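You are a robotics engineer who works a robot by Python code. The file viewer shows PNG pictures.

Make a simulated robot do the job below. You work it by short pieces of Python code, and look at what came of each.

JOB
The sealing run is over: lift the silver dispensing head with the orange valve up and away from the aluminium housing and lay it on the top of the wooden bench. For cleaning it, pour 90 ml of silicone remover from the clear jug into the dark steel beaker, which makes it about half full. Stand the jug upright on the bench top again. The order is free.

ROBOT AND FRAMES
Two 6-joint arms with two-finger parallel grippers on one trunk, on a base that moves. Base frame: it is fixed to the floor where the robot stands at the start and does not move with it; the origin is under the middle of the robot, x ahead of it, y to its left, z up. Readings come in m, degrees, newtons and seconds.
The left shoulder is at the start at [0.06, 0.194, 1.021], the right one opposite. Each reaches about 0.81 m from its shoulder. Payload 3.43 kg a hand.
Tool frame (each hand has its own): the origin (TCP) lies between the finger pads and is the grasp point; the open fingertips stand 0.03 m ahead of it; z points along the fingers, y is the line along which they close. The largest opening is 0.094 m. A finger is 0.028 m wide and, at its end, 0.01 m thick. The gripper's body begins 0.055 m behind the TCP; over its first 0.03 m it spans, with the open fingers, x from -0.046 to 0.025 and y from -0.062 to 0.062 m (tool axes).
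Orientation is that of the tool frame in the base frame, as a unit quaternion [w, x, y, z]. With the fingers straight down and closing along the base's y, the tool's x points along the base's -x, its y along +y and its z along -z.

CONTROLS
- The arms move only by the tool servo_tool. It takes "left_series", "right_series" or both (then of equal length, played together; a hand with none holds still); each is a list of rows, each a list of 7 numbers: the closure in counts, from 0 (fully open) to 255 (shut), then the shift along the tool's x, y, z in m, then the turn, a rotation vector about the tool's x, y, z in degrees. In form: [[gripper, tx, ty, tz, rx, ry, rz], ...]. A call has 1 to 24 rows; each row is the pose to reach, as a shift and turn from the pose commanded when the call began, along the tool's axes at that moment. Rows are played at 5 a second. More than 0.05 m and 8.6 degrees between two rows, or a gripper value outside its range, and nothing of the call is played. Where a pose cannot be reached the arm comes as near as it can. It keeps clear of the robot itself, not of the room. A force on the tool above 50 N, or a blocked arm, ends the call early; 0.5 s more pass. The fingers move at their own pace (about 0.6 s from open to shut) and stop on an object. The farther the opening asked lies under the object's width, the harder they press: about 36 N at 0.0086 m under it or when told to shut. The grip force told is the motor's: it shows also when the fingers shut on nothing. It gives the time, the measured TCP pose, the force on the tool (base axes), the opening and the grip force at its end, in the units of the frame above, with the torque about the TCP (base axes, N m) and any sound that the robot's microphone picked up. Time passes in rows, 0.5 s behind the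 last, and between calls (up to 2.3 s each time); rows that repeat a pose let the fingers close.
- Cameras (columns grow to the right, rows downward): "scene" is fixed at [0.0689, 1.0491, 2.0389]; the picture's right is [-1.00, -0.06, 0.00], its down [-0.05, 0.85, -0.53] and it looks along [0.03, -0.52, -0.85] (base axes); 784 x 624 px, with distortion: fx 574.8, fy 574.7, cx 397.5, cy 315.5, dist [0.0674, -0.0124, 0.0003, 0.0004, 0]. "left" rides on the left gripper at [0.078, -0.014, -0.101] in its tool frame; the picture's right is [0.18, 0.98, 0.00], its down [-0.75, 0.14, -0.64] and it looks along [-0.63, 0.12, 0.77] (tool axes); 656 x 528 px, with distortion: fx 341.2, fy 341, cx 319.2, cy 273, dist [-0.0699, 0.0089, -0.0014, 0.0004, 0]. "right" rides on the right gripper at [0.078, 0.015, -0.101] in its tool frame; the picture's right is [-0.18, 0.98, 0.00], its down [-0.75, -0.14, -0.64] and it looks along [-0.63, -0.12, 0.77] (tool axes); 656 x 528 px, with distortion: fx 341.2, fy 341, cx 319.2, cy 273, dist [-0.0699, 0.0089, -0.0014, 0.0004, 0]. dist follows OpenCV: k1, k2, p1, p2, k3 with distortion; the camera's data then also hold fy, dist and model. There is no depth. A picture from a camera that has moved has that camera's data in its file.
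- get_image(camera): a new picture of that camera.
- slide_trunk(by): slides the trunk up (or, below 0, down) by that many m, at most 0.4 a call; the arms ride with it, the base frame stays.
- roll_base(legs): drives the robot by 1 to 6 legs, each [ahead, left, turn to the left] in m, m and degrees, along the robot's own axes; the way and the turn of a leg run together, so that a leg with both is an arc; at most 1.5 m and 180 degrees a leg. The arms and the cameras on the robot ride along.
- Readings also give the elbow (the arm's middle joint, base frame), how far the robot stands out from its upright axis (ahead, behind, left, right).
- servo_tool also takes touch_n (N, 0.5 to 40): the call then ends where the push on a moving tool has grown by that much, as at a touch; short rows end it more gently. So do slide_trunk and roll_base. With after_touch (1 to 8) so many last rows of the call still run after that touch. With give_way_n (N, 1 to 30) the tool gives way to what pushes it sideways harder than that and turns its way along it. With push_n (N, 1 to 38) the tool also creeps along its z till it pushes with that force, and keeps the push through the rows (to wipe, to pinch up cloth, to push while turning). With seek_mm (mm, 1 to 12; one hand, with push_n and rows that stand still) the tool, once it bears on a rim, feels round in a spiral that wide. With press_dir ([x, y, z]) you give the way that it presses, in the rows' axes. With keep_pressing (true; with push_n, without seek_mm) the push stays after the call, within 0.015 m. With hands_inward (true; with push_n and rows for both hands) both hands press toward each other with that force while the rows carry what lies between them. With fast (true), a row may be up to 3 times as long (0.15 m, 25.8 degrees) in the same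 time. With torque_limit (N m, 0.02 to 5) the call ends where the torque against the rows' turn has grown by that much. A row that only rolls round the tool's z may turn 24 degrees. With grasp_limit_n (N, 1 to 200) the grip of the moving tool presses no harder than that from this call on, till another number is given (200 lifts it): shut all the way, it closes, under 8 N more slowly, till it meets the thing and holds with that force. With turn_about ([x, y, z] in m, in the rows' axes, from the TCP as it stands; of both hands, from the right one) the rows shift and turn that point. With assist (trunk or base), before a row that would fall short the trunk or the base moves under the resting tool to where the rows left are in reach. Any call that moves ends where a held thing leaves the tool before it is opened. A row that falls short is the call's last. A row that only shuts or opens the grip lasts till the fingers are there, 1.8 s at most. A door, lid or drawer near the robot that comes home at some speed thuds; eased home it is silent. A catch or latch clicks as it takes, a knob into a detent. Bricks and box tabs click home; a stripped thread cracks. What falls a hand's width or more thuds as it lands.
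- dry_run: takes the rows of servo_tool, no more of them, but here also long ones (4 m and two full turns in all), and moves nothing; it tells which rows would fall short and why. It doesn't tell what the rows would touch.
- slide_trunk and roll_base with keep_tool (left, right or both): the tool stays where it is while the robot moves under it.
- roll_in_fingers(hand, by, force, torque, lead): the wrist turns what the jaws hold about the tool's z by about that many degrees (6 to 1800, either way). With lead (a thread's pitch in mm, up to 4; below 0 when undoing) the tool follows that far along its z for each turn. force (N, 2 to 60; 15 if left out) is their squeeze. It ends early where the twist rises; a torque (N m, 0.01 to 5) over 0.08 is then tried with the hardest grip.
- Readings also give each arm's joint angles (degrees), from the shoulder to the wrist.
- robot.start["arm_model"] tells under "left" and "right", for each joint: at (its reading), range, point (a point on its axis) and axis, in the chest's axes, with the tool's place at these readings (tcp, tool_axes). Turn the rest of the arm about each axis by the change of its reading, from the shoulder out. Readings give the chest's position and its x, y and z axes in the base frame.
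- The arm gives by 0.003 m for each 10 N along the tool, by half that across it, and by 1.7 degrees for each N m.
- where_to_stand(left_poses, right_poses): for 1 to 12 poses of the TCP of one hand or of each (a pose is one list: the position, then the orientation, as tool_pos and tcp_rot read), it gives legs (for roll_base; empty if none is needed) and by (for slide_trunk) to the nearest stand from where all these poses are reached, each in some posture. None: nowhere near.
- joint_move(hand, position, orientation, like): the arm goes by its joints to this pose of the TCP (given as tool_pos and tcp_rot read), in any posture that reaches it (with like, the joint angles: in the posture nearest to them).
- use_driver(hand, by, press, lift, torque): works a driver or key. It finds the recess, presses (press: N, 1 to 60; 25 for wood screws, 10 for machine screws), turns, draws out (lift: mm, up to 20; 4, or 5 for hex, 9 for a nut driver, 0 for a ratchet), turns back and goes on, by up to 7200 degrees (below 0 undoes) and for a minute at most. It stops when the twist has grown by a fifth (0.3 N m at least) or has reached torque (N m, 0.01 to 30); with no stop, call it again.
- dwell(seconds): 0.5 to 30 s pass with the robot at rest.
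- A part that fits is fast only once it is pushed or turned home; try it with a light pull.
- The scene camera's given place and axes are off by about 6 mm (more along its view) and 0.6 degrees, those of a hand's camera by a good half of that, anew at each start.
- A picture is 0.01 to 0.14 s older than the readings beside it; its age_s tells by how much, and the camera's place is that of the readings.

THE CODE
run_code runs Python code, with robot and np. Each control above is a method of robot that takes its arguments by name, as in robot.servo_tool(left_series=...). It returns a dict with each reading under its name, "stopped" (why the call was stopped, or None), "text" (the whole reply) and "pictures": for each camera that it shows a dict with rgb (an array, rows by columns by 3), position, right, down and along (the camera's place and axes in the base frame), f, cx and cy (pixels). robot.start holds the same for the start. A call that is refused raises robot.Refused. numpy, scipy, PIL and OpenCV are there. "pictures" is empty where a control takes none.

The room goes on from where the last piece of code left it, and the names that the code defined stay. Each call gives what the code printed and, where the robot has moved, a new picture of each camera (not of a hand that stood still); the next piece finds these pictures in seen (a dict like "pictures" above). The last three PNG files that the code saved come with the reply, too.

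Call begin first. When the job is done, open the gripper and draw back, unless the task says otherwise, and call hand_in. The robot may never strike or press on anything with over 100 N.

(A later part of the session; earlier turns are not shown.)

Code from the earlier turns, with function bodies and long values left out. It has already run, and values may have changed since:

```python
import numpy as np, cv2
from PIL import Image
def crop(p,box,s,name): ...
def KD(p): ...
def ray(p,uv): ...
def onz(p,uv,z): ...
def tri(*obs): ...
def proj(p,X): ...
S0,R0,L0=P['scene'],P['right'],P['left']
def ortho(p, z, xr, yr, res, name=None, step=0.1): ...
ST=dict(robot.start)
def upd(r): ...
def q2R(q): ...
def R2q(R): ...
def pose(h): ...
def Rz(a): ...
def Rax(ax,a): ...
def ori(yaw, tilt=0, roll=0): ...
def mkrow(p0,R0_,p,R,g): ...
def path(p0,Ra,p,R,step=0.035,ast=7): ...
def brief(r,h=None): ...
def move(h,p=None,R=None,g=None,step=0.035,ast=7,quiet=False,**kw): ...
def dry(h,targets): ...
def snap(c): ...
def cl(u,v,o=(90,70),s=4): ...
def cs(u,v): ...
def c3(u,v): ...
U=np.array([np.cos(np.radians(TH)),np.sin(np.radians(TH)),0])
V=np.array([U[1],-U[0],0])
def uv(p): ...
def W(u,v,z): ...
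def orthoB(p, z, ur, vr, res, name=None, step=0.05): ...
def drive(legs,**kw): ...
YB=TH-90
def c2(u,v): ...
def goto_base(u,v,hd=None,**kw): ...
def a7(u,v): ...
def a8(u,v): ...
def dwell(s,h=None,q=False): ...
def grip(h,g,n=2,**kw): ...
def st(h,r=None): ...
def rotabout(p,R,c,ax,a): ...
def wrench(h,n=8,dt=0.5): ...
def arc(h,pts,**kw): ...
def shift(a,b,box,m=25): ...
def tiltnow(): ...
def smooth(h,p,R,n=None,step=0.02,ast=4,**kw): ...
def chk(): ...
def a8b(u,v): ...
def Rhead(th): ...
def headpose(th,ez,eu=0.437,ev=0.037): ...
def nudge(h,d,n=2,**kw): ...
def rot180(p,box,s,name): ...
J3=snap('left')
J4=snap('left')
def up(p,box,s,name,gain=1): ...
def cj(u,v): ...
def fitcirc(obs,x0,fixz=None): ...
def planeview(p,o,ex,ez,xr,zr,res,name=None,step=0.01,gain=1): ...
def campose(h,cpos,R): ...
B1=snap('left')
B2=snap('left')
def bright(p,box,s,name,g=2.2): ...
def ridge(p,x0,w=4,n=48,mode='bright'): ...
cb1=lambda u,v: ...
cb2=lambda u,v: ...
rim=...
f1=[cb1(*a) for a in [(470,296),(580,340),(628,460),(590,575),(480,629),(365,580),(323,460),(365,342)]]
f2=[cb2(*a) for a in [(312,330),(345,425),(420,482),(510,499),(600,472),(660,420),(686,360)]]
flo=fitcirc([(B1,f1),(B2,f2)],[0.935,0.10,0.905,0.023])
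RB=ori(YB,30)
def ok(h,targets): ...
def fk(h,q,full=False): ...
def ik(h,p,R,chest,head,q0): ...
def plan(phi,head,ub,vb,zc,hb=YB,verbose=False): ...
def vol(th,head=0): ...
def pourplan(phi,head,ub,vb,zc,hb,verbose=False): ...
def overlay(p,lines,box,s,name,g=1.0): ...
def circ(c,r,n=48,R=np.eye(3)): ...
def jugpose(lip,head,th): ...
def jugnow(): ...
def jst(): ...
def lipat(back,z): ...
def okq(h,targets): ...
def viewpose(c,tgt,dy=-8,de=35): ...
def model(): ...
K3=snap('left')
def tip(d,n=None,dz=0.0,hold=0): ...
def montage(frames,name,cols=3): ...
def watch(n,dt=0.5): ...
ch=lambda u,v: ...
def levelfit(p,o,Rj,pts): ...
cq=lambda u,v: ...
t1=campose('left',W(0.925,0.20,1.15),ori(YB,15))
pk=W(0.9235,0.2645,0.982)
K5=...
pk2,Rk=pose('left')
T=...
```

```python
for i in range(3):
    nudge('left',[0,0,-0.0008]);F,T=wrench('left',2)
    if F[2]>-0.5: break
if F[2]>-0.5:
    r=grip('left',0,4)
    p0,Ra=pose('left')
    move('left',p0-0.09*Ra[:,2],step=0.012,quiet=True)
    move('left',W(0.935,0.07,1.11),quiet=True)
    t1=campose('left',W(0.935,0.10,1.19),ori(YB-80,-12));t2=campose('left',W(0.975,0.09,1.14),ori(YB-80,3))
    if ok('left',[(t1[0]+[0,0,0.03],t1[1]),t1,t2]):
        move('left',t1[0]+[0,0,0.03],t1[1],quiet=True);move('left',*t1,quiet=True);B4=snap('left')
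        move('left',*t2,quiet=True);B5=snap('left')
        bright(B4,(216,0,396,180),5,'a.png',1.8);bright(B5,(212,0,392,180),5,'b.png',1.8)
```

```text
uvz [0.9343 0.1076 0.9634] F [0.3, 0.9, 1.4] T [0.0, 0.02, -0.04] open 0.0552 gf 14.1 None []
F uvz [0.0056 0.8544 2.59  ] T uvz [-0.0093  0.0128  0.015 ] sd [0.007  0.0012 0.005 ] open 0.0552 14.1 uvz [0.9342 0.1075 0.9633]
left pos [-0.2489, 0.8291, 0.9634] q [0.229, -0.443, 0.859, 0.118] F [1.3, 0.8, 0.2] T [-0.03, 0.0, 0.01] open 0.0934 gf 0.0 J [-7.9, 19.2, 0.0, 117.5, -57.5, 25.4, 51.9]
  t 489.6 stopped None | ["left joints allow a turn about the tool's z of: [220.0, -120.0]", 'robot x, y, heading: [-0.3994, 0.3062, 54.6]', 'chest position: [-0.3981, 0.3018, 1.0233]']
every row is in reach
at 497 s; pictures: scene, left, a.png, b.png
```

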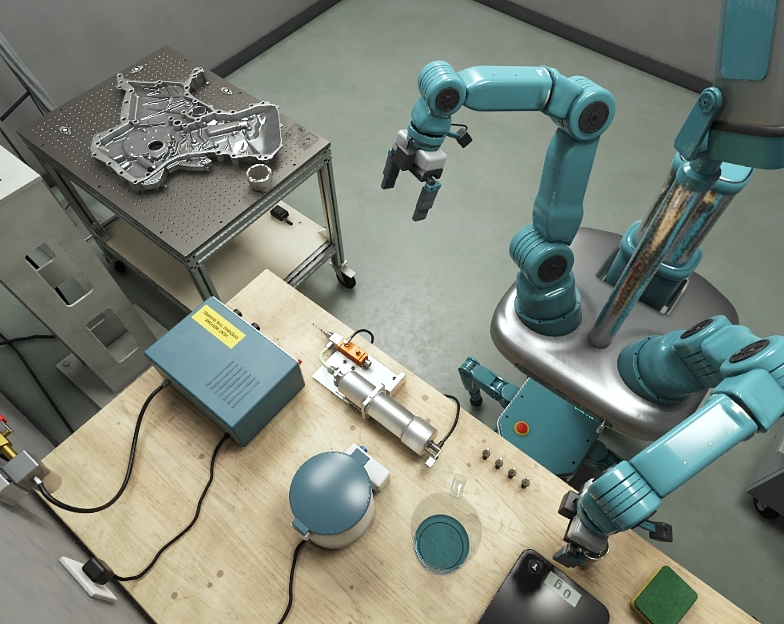

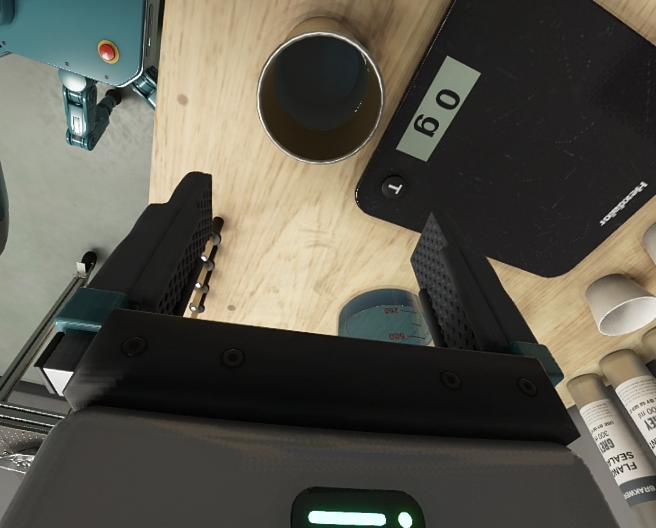

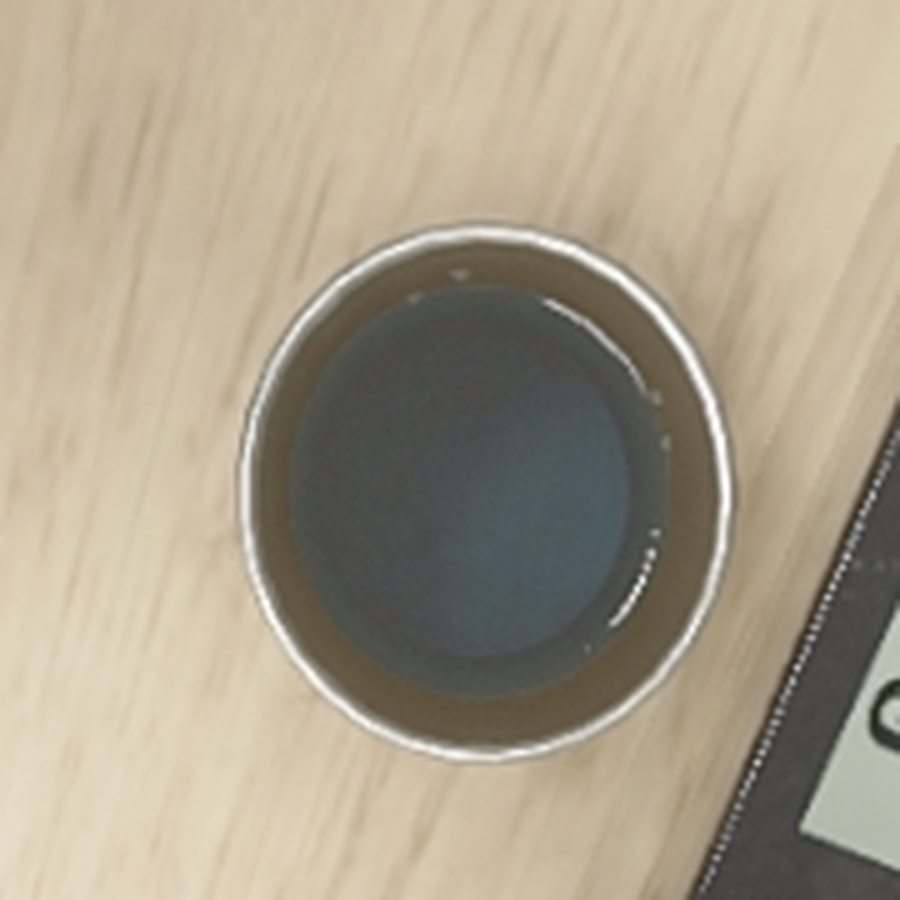

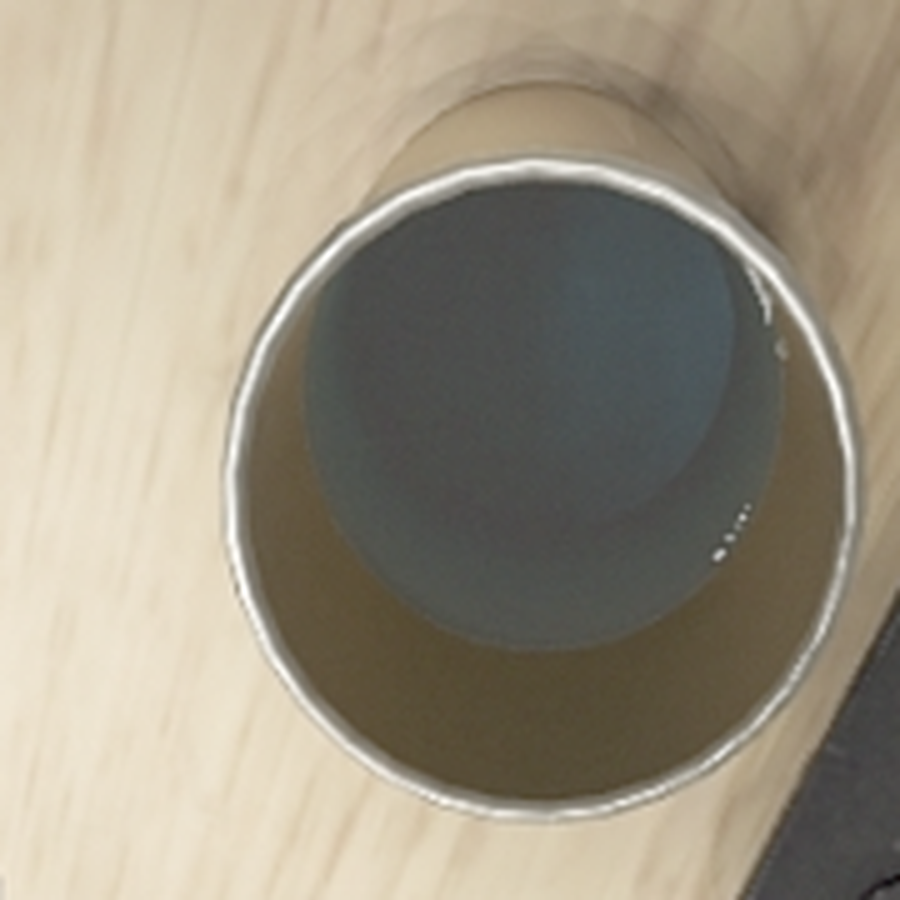

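```python
c5=lambda u,v: cl(u,v,(212,0),5)
rr4=[cb1(*a) for a in [(485,233),(726,490),(485,753),(245,490),(650,300),(320,680)]]
rr5=[c5(*a) for a in [(540,168),(852,490),(540,812),(231,490),(760,258),(320,725)]]
rim2=fitcirc([(B4,rr4),(B5,rr5)],rim,fixz=rim[2])
l4=[cb1(*a) for a in [(480,287),(669,490),(480,697),(293,490),(610,340),(350,640)]]
l5=[c5(*a) for a in [(305,380),(340,530),(440,624),(540,650),(660,616),(745,530),(784,390)]]
lv=fitcirc([(B4,l4),(B5,l5)],[rim2[0],rim2[1],0.955,0.024])
print('beaker ml',np.pi*(lv[2]-flo[2])*((lv[3]+flo[3])/2)**2*1e6)
move('left',W(0.90,0.16,1.11),ori(YB-65,35),quiet=True)
if ok('left',[(W(0.88,0.235,1.04),ori(YB-85,50))]):
    move('left',W(0.88,0.235,1.04),ori(YB-85,50),step=0.02,ast=5,quiet=True);J7=snap('left')
    a=np.hstack([J4['rgb'][50:200,250:410],J7['rgb'][50:200,250:410]]);Image.fromarray((255*(a/255.)**(1/1.3)).astype('u1')).rotate(180).resize((1280,600),Image.LANCZOS).save('a.png')
    move('left',W(0.90,0.16,1.13),ori(YB-65,35),quiet=True)
move('left',W(0.98,-0.06,1.22),ori(YB-20,25),quiet=True)
r=drive([[-0.15,0,0]])
dwell(3,q=True);S9=snap('scene')
Image.fromarray(np.hstack([S0['rgb'],S9['rgb']])).save('b.png')
crop(S9,(270,300,720,624),3,'c.png')
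```

```text
circle [0.9339 0.1062 0.9899 0.0256] rms px 0.7200409067825818
circle [0.9334 0.1064 0.9471 0.0244] rms px 0.19962328680853242
beaker ml 77.85248481300538
every row is in reach
None [-0.4847, 0.1815, 54.3] [ 0.7517 -0.5571] [0.392, 0.309, 0.388, 0.495] []
at 511 s; pictures: scene, right, left, a.png, b.png, c.png
```

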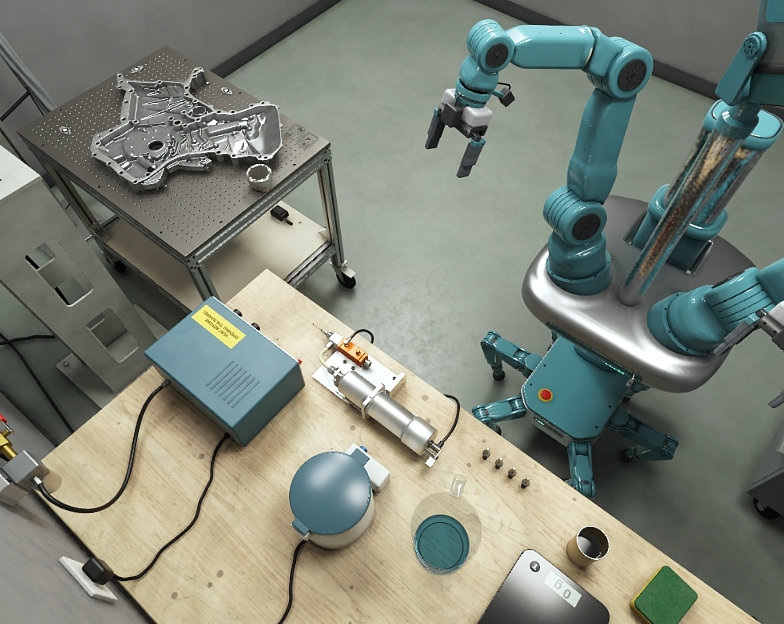

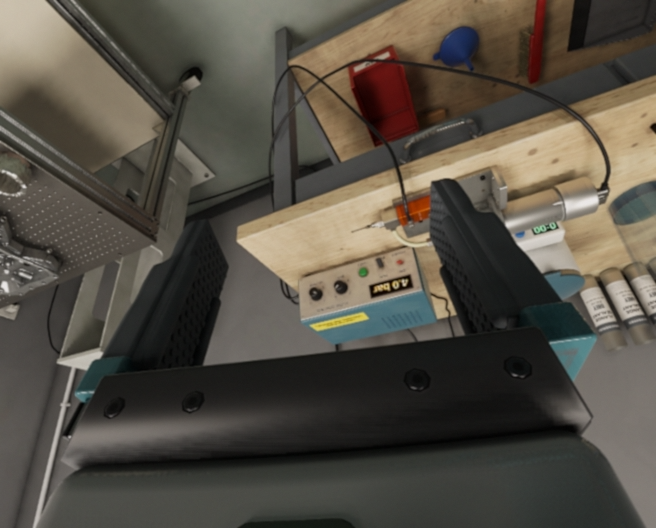

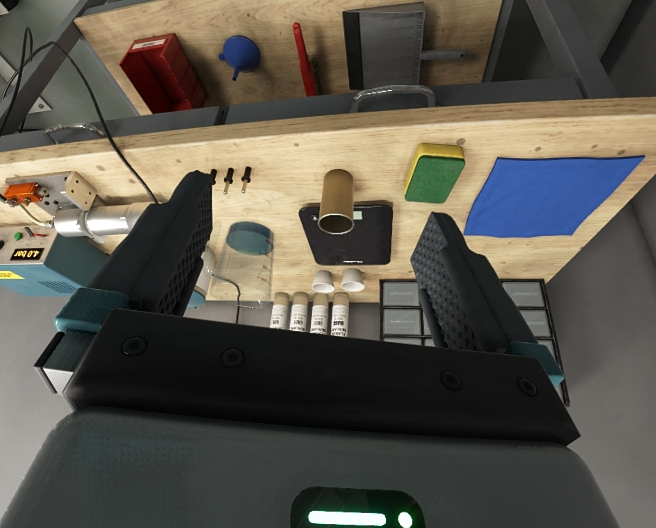

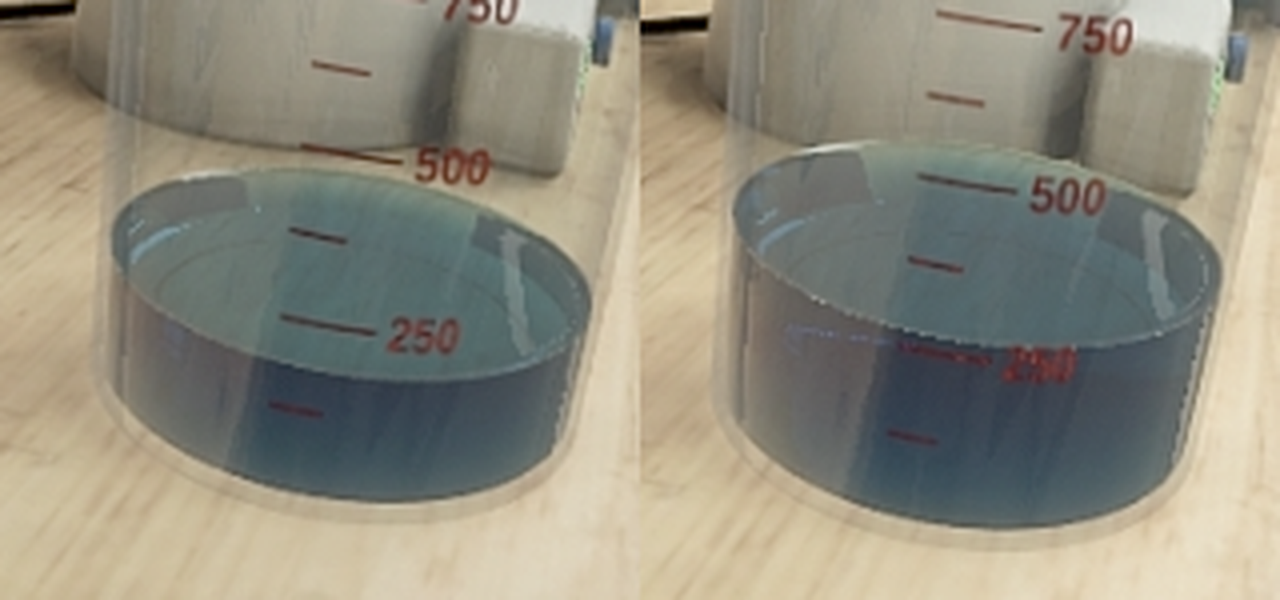

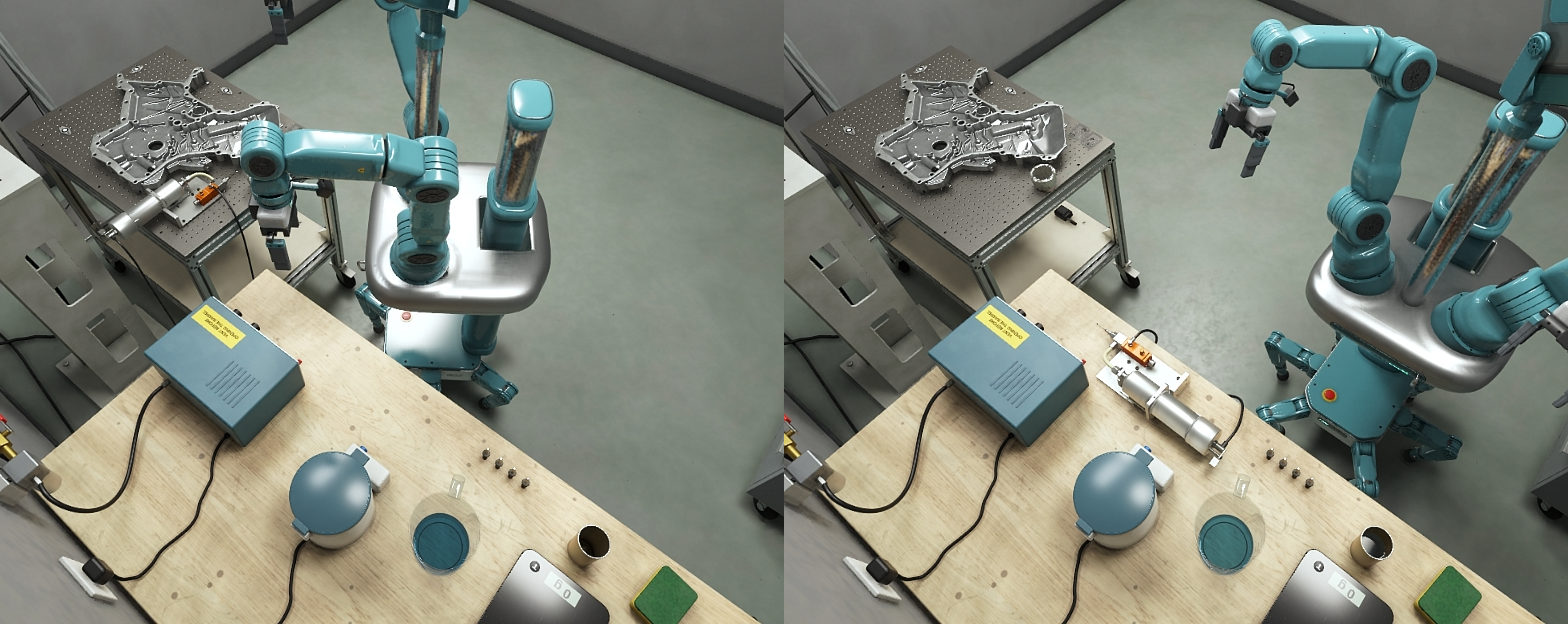

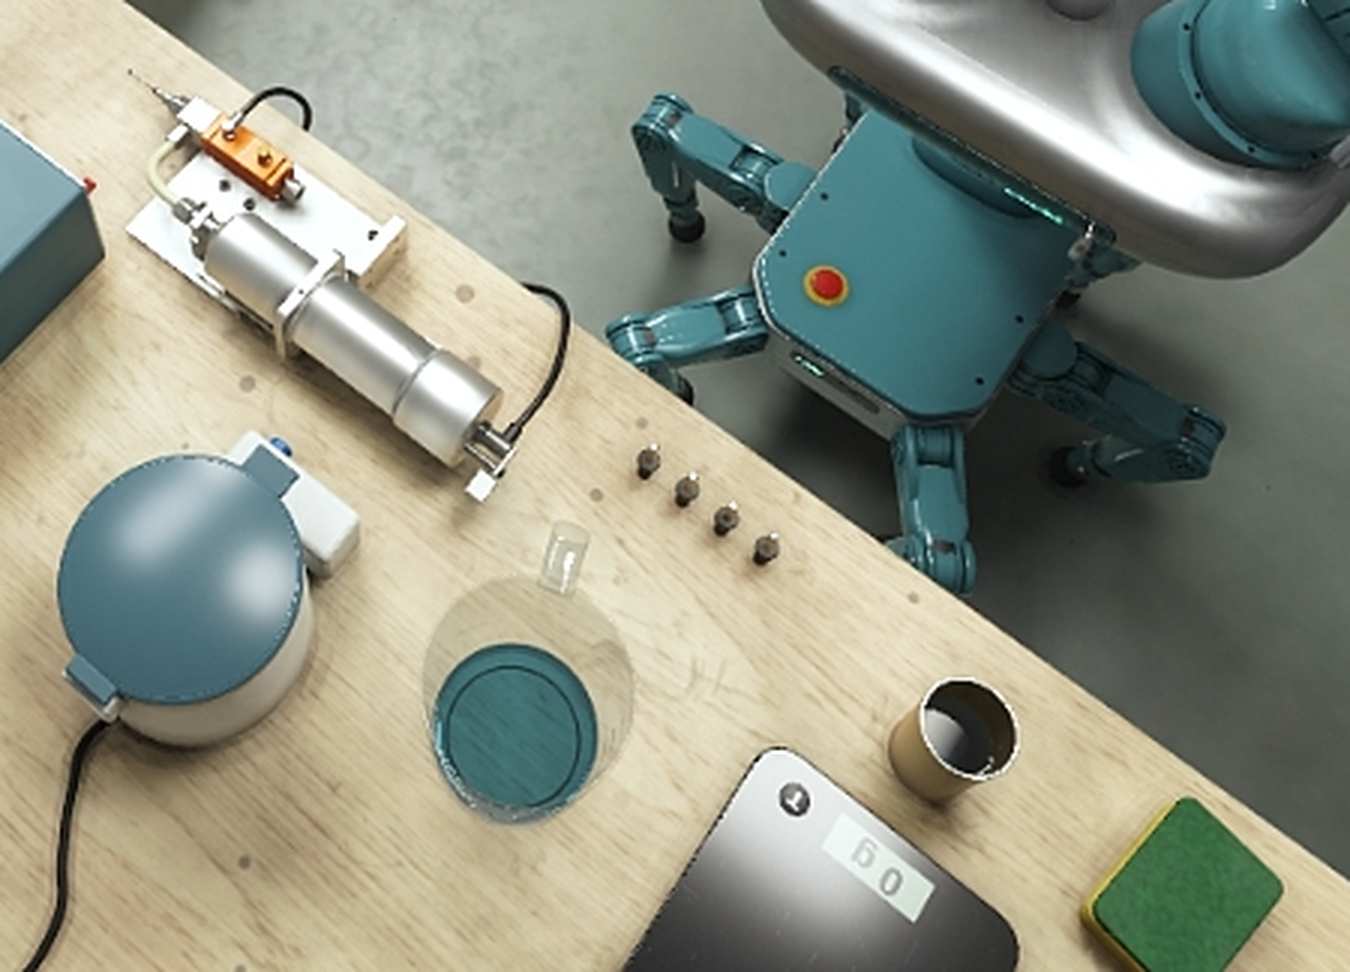

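```python
rimf=fitcirc([(B4,rr4),(B5,rr5)],rim)
print('outer foot');
for p,pts in ((B2,[cb2(*a) for a in [(375,128),(440,84),(505,73),(570,87),(620,120)]]),(B5,[c5(*a) for a in [(410,140),(470,98),(545,82),(610,96),(665,135)]])):
    fitcirc([(p,pts)],[0.934,0.105,0.9,0.025],fixz=0.9)
for z in (0.900,0.9015,0.903): f=fitcirc([(B1,f1),(B2,f2)],flo,fixz=z);print(z,np.pi*(lv[2]-z)*lv[3]**2*1e6, 'fill',(lv[2]-z)/(rim[2]-z))
cm=lambda u,v,off:(410-(u-off)/4-0.5,200-v/4-0.5)
sa=[cm(*a,0) for a in [(112,235),(140,287),(230,345),(320,371),(430,380),(520,369),(580,335),(592,300),(540,235),(450,193),(310,167),(200,172),(140,195)]]
sb=[cm(*a,640) for a in [(734,210),(760,260),(850,312),(945,334),(1060,347),(1150,338),(1210,305),(1223,272),(1170,205),(1080,163),(930,140),(830,142),(765,163)]]
za=fitcirc([(J7,sa)],[0.732,0.257,0.927,0.049],fixz=0.927)
def zfit(p,pts,marks):
    # height of the surface along the wall, read between the 125/250/375 marks
    pass
def read(y_liq,ys,mls): return np.interp(-y_liq,[-y for y in ys],mls)
print('before',read(334,[437,354,265],[125,250,375]),'after',read(371,[411,325,236],[125,250,375]))
sp_=onz(K3,(312.2,238.8),0.9);print('speck at',uv(sp_))
a=[]
for p in (S0,S9):
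    c=proj(p,sp_)[0].astype(int);a.append(cv2.resize(p['rgb'][min(c[1]-20,584):min(c[1]+20,624),c[0]-20:c[0]+20],(400,400),interpolation=cv2.INTER_CUBIC))
for p in (J3,K5):
    c=proj(p,sp_)[0].astype(int);a.append(cv2.resize(p['rgb'][c[1]-30:c[1]+30,c[0]-30:c[0]+30],(400,400),interpolation=cv2.INTER_CUBIC))
Image.fromarray(np.hstack(a)).save('a.png')
print(ST['left_opening'],ST['right_opening'])
```

```text
circle [0.9334 0.1063 0.987  0.026 ] rms px 0.43319725550190813
outer foot
circle [0.9361 0.1025 0.9    0.0221] rms px 0.032423828664666254
circle [0.9347 0.1052 0.9    0.023 ] rms px 0.09369211070155586
circle [0.9346 0.1032 0.9    0.0236] rms px 0.7450415698220988
0.9 88.21826501134996 fill 0.5236145648064571
circle [0.9347 0.1032 0.9015 0.0234] rms px 0.6782175710123179
0.9015 85.40773635011554 fill 0.5155328114255312
circle [0.9349 0.1031 0.903  0.0232] rms px 0.6479373993787638
0.903 82.59720768888093 fill 0.5071721162371975
circle [0.7325 0.2533 0.927  0.0492] rms px 0.24738348945447902
before 278.08988764044943 after 183.13953488372093
speck at [0.7004 0.4929 0.9   ]
0.0934 0.0938
at 511 s; pictures: a.png
```

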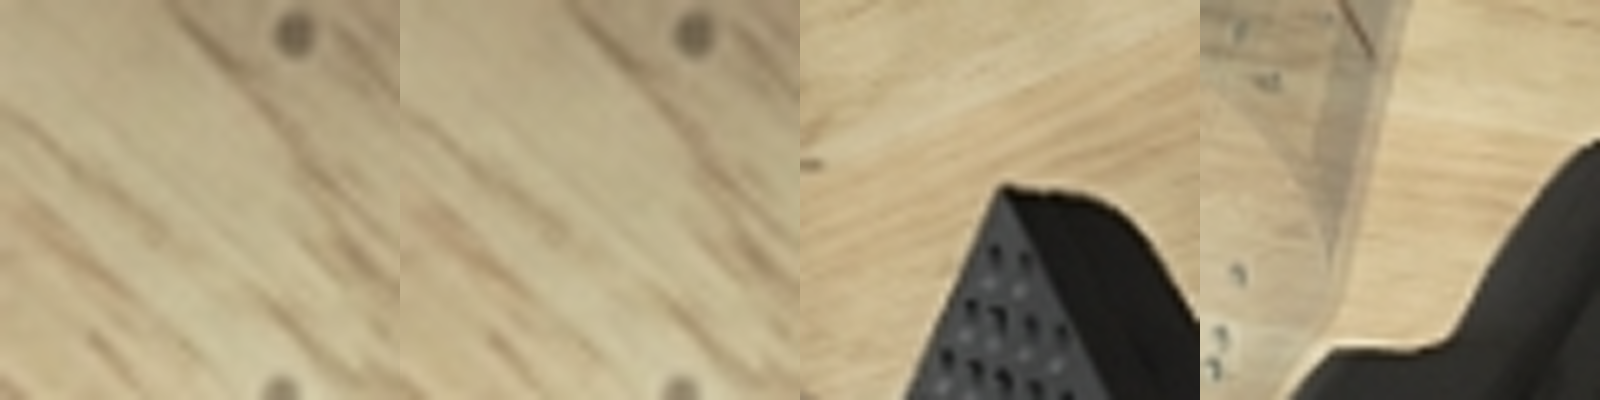

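Request:
hand_in()

```text
Handed in.
```

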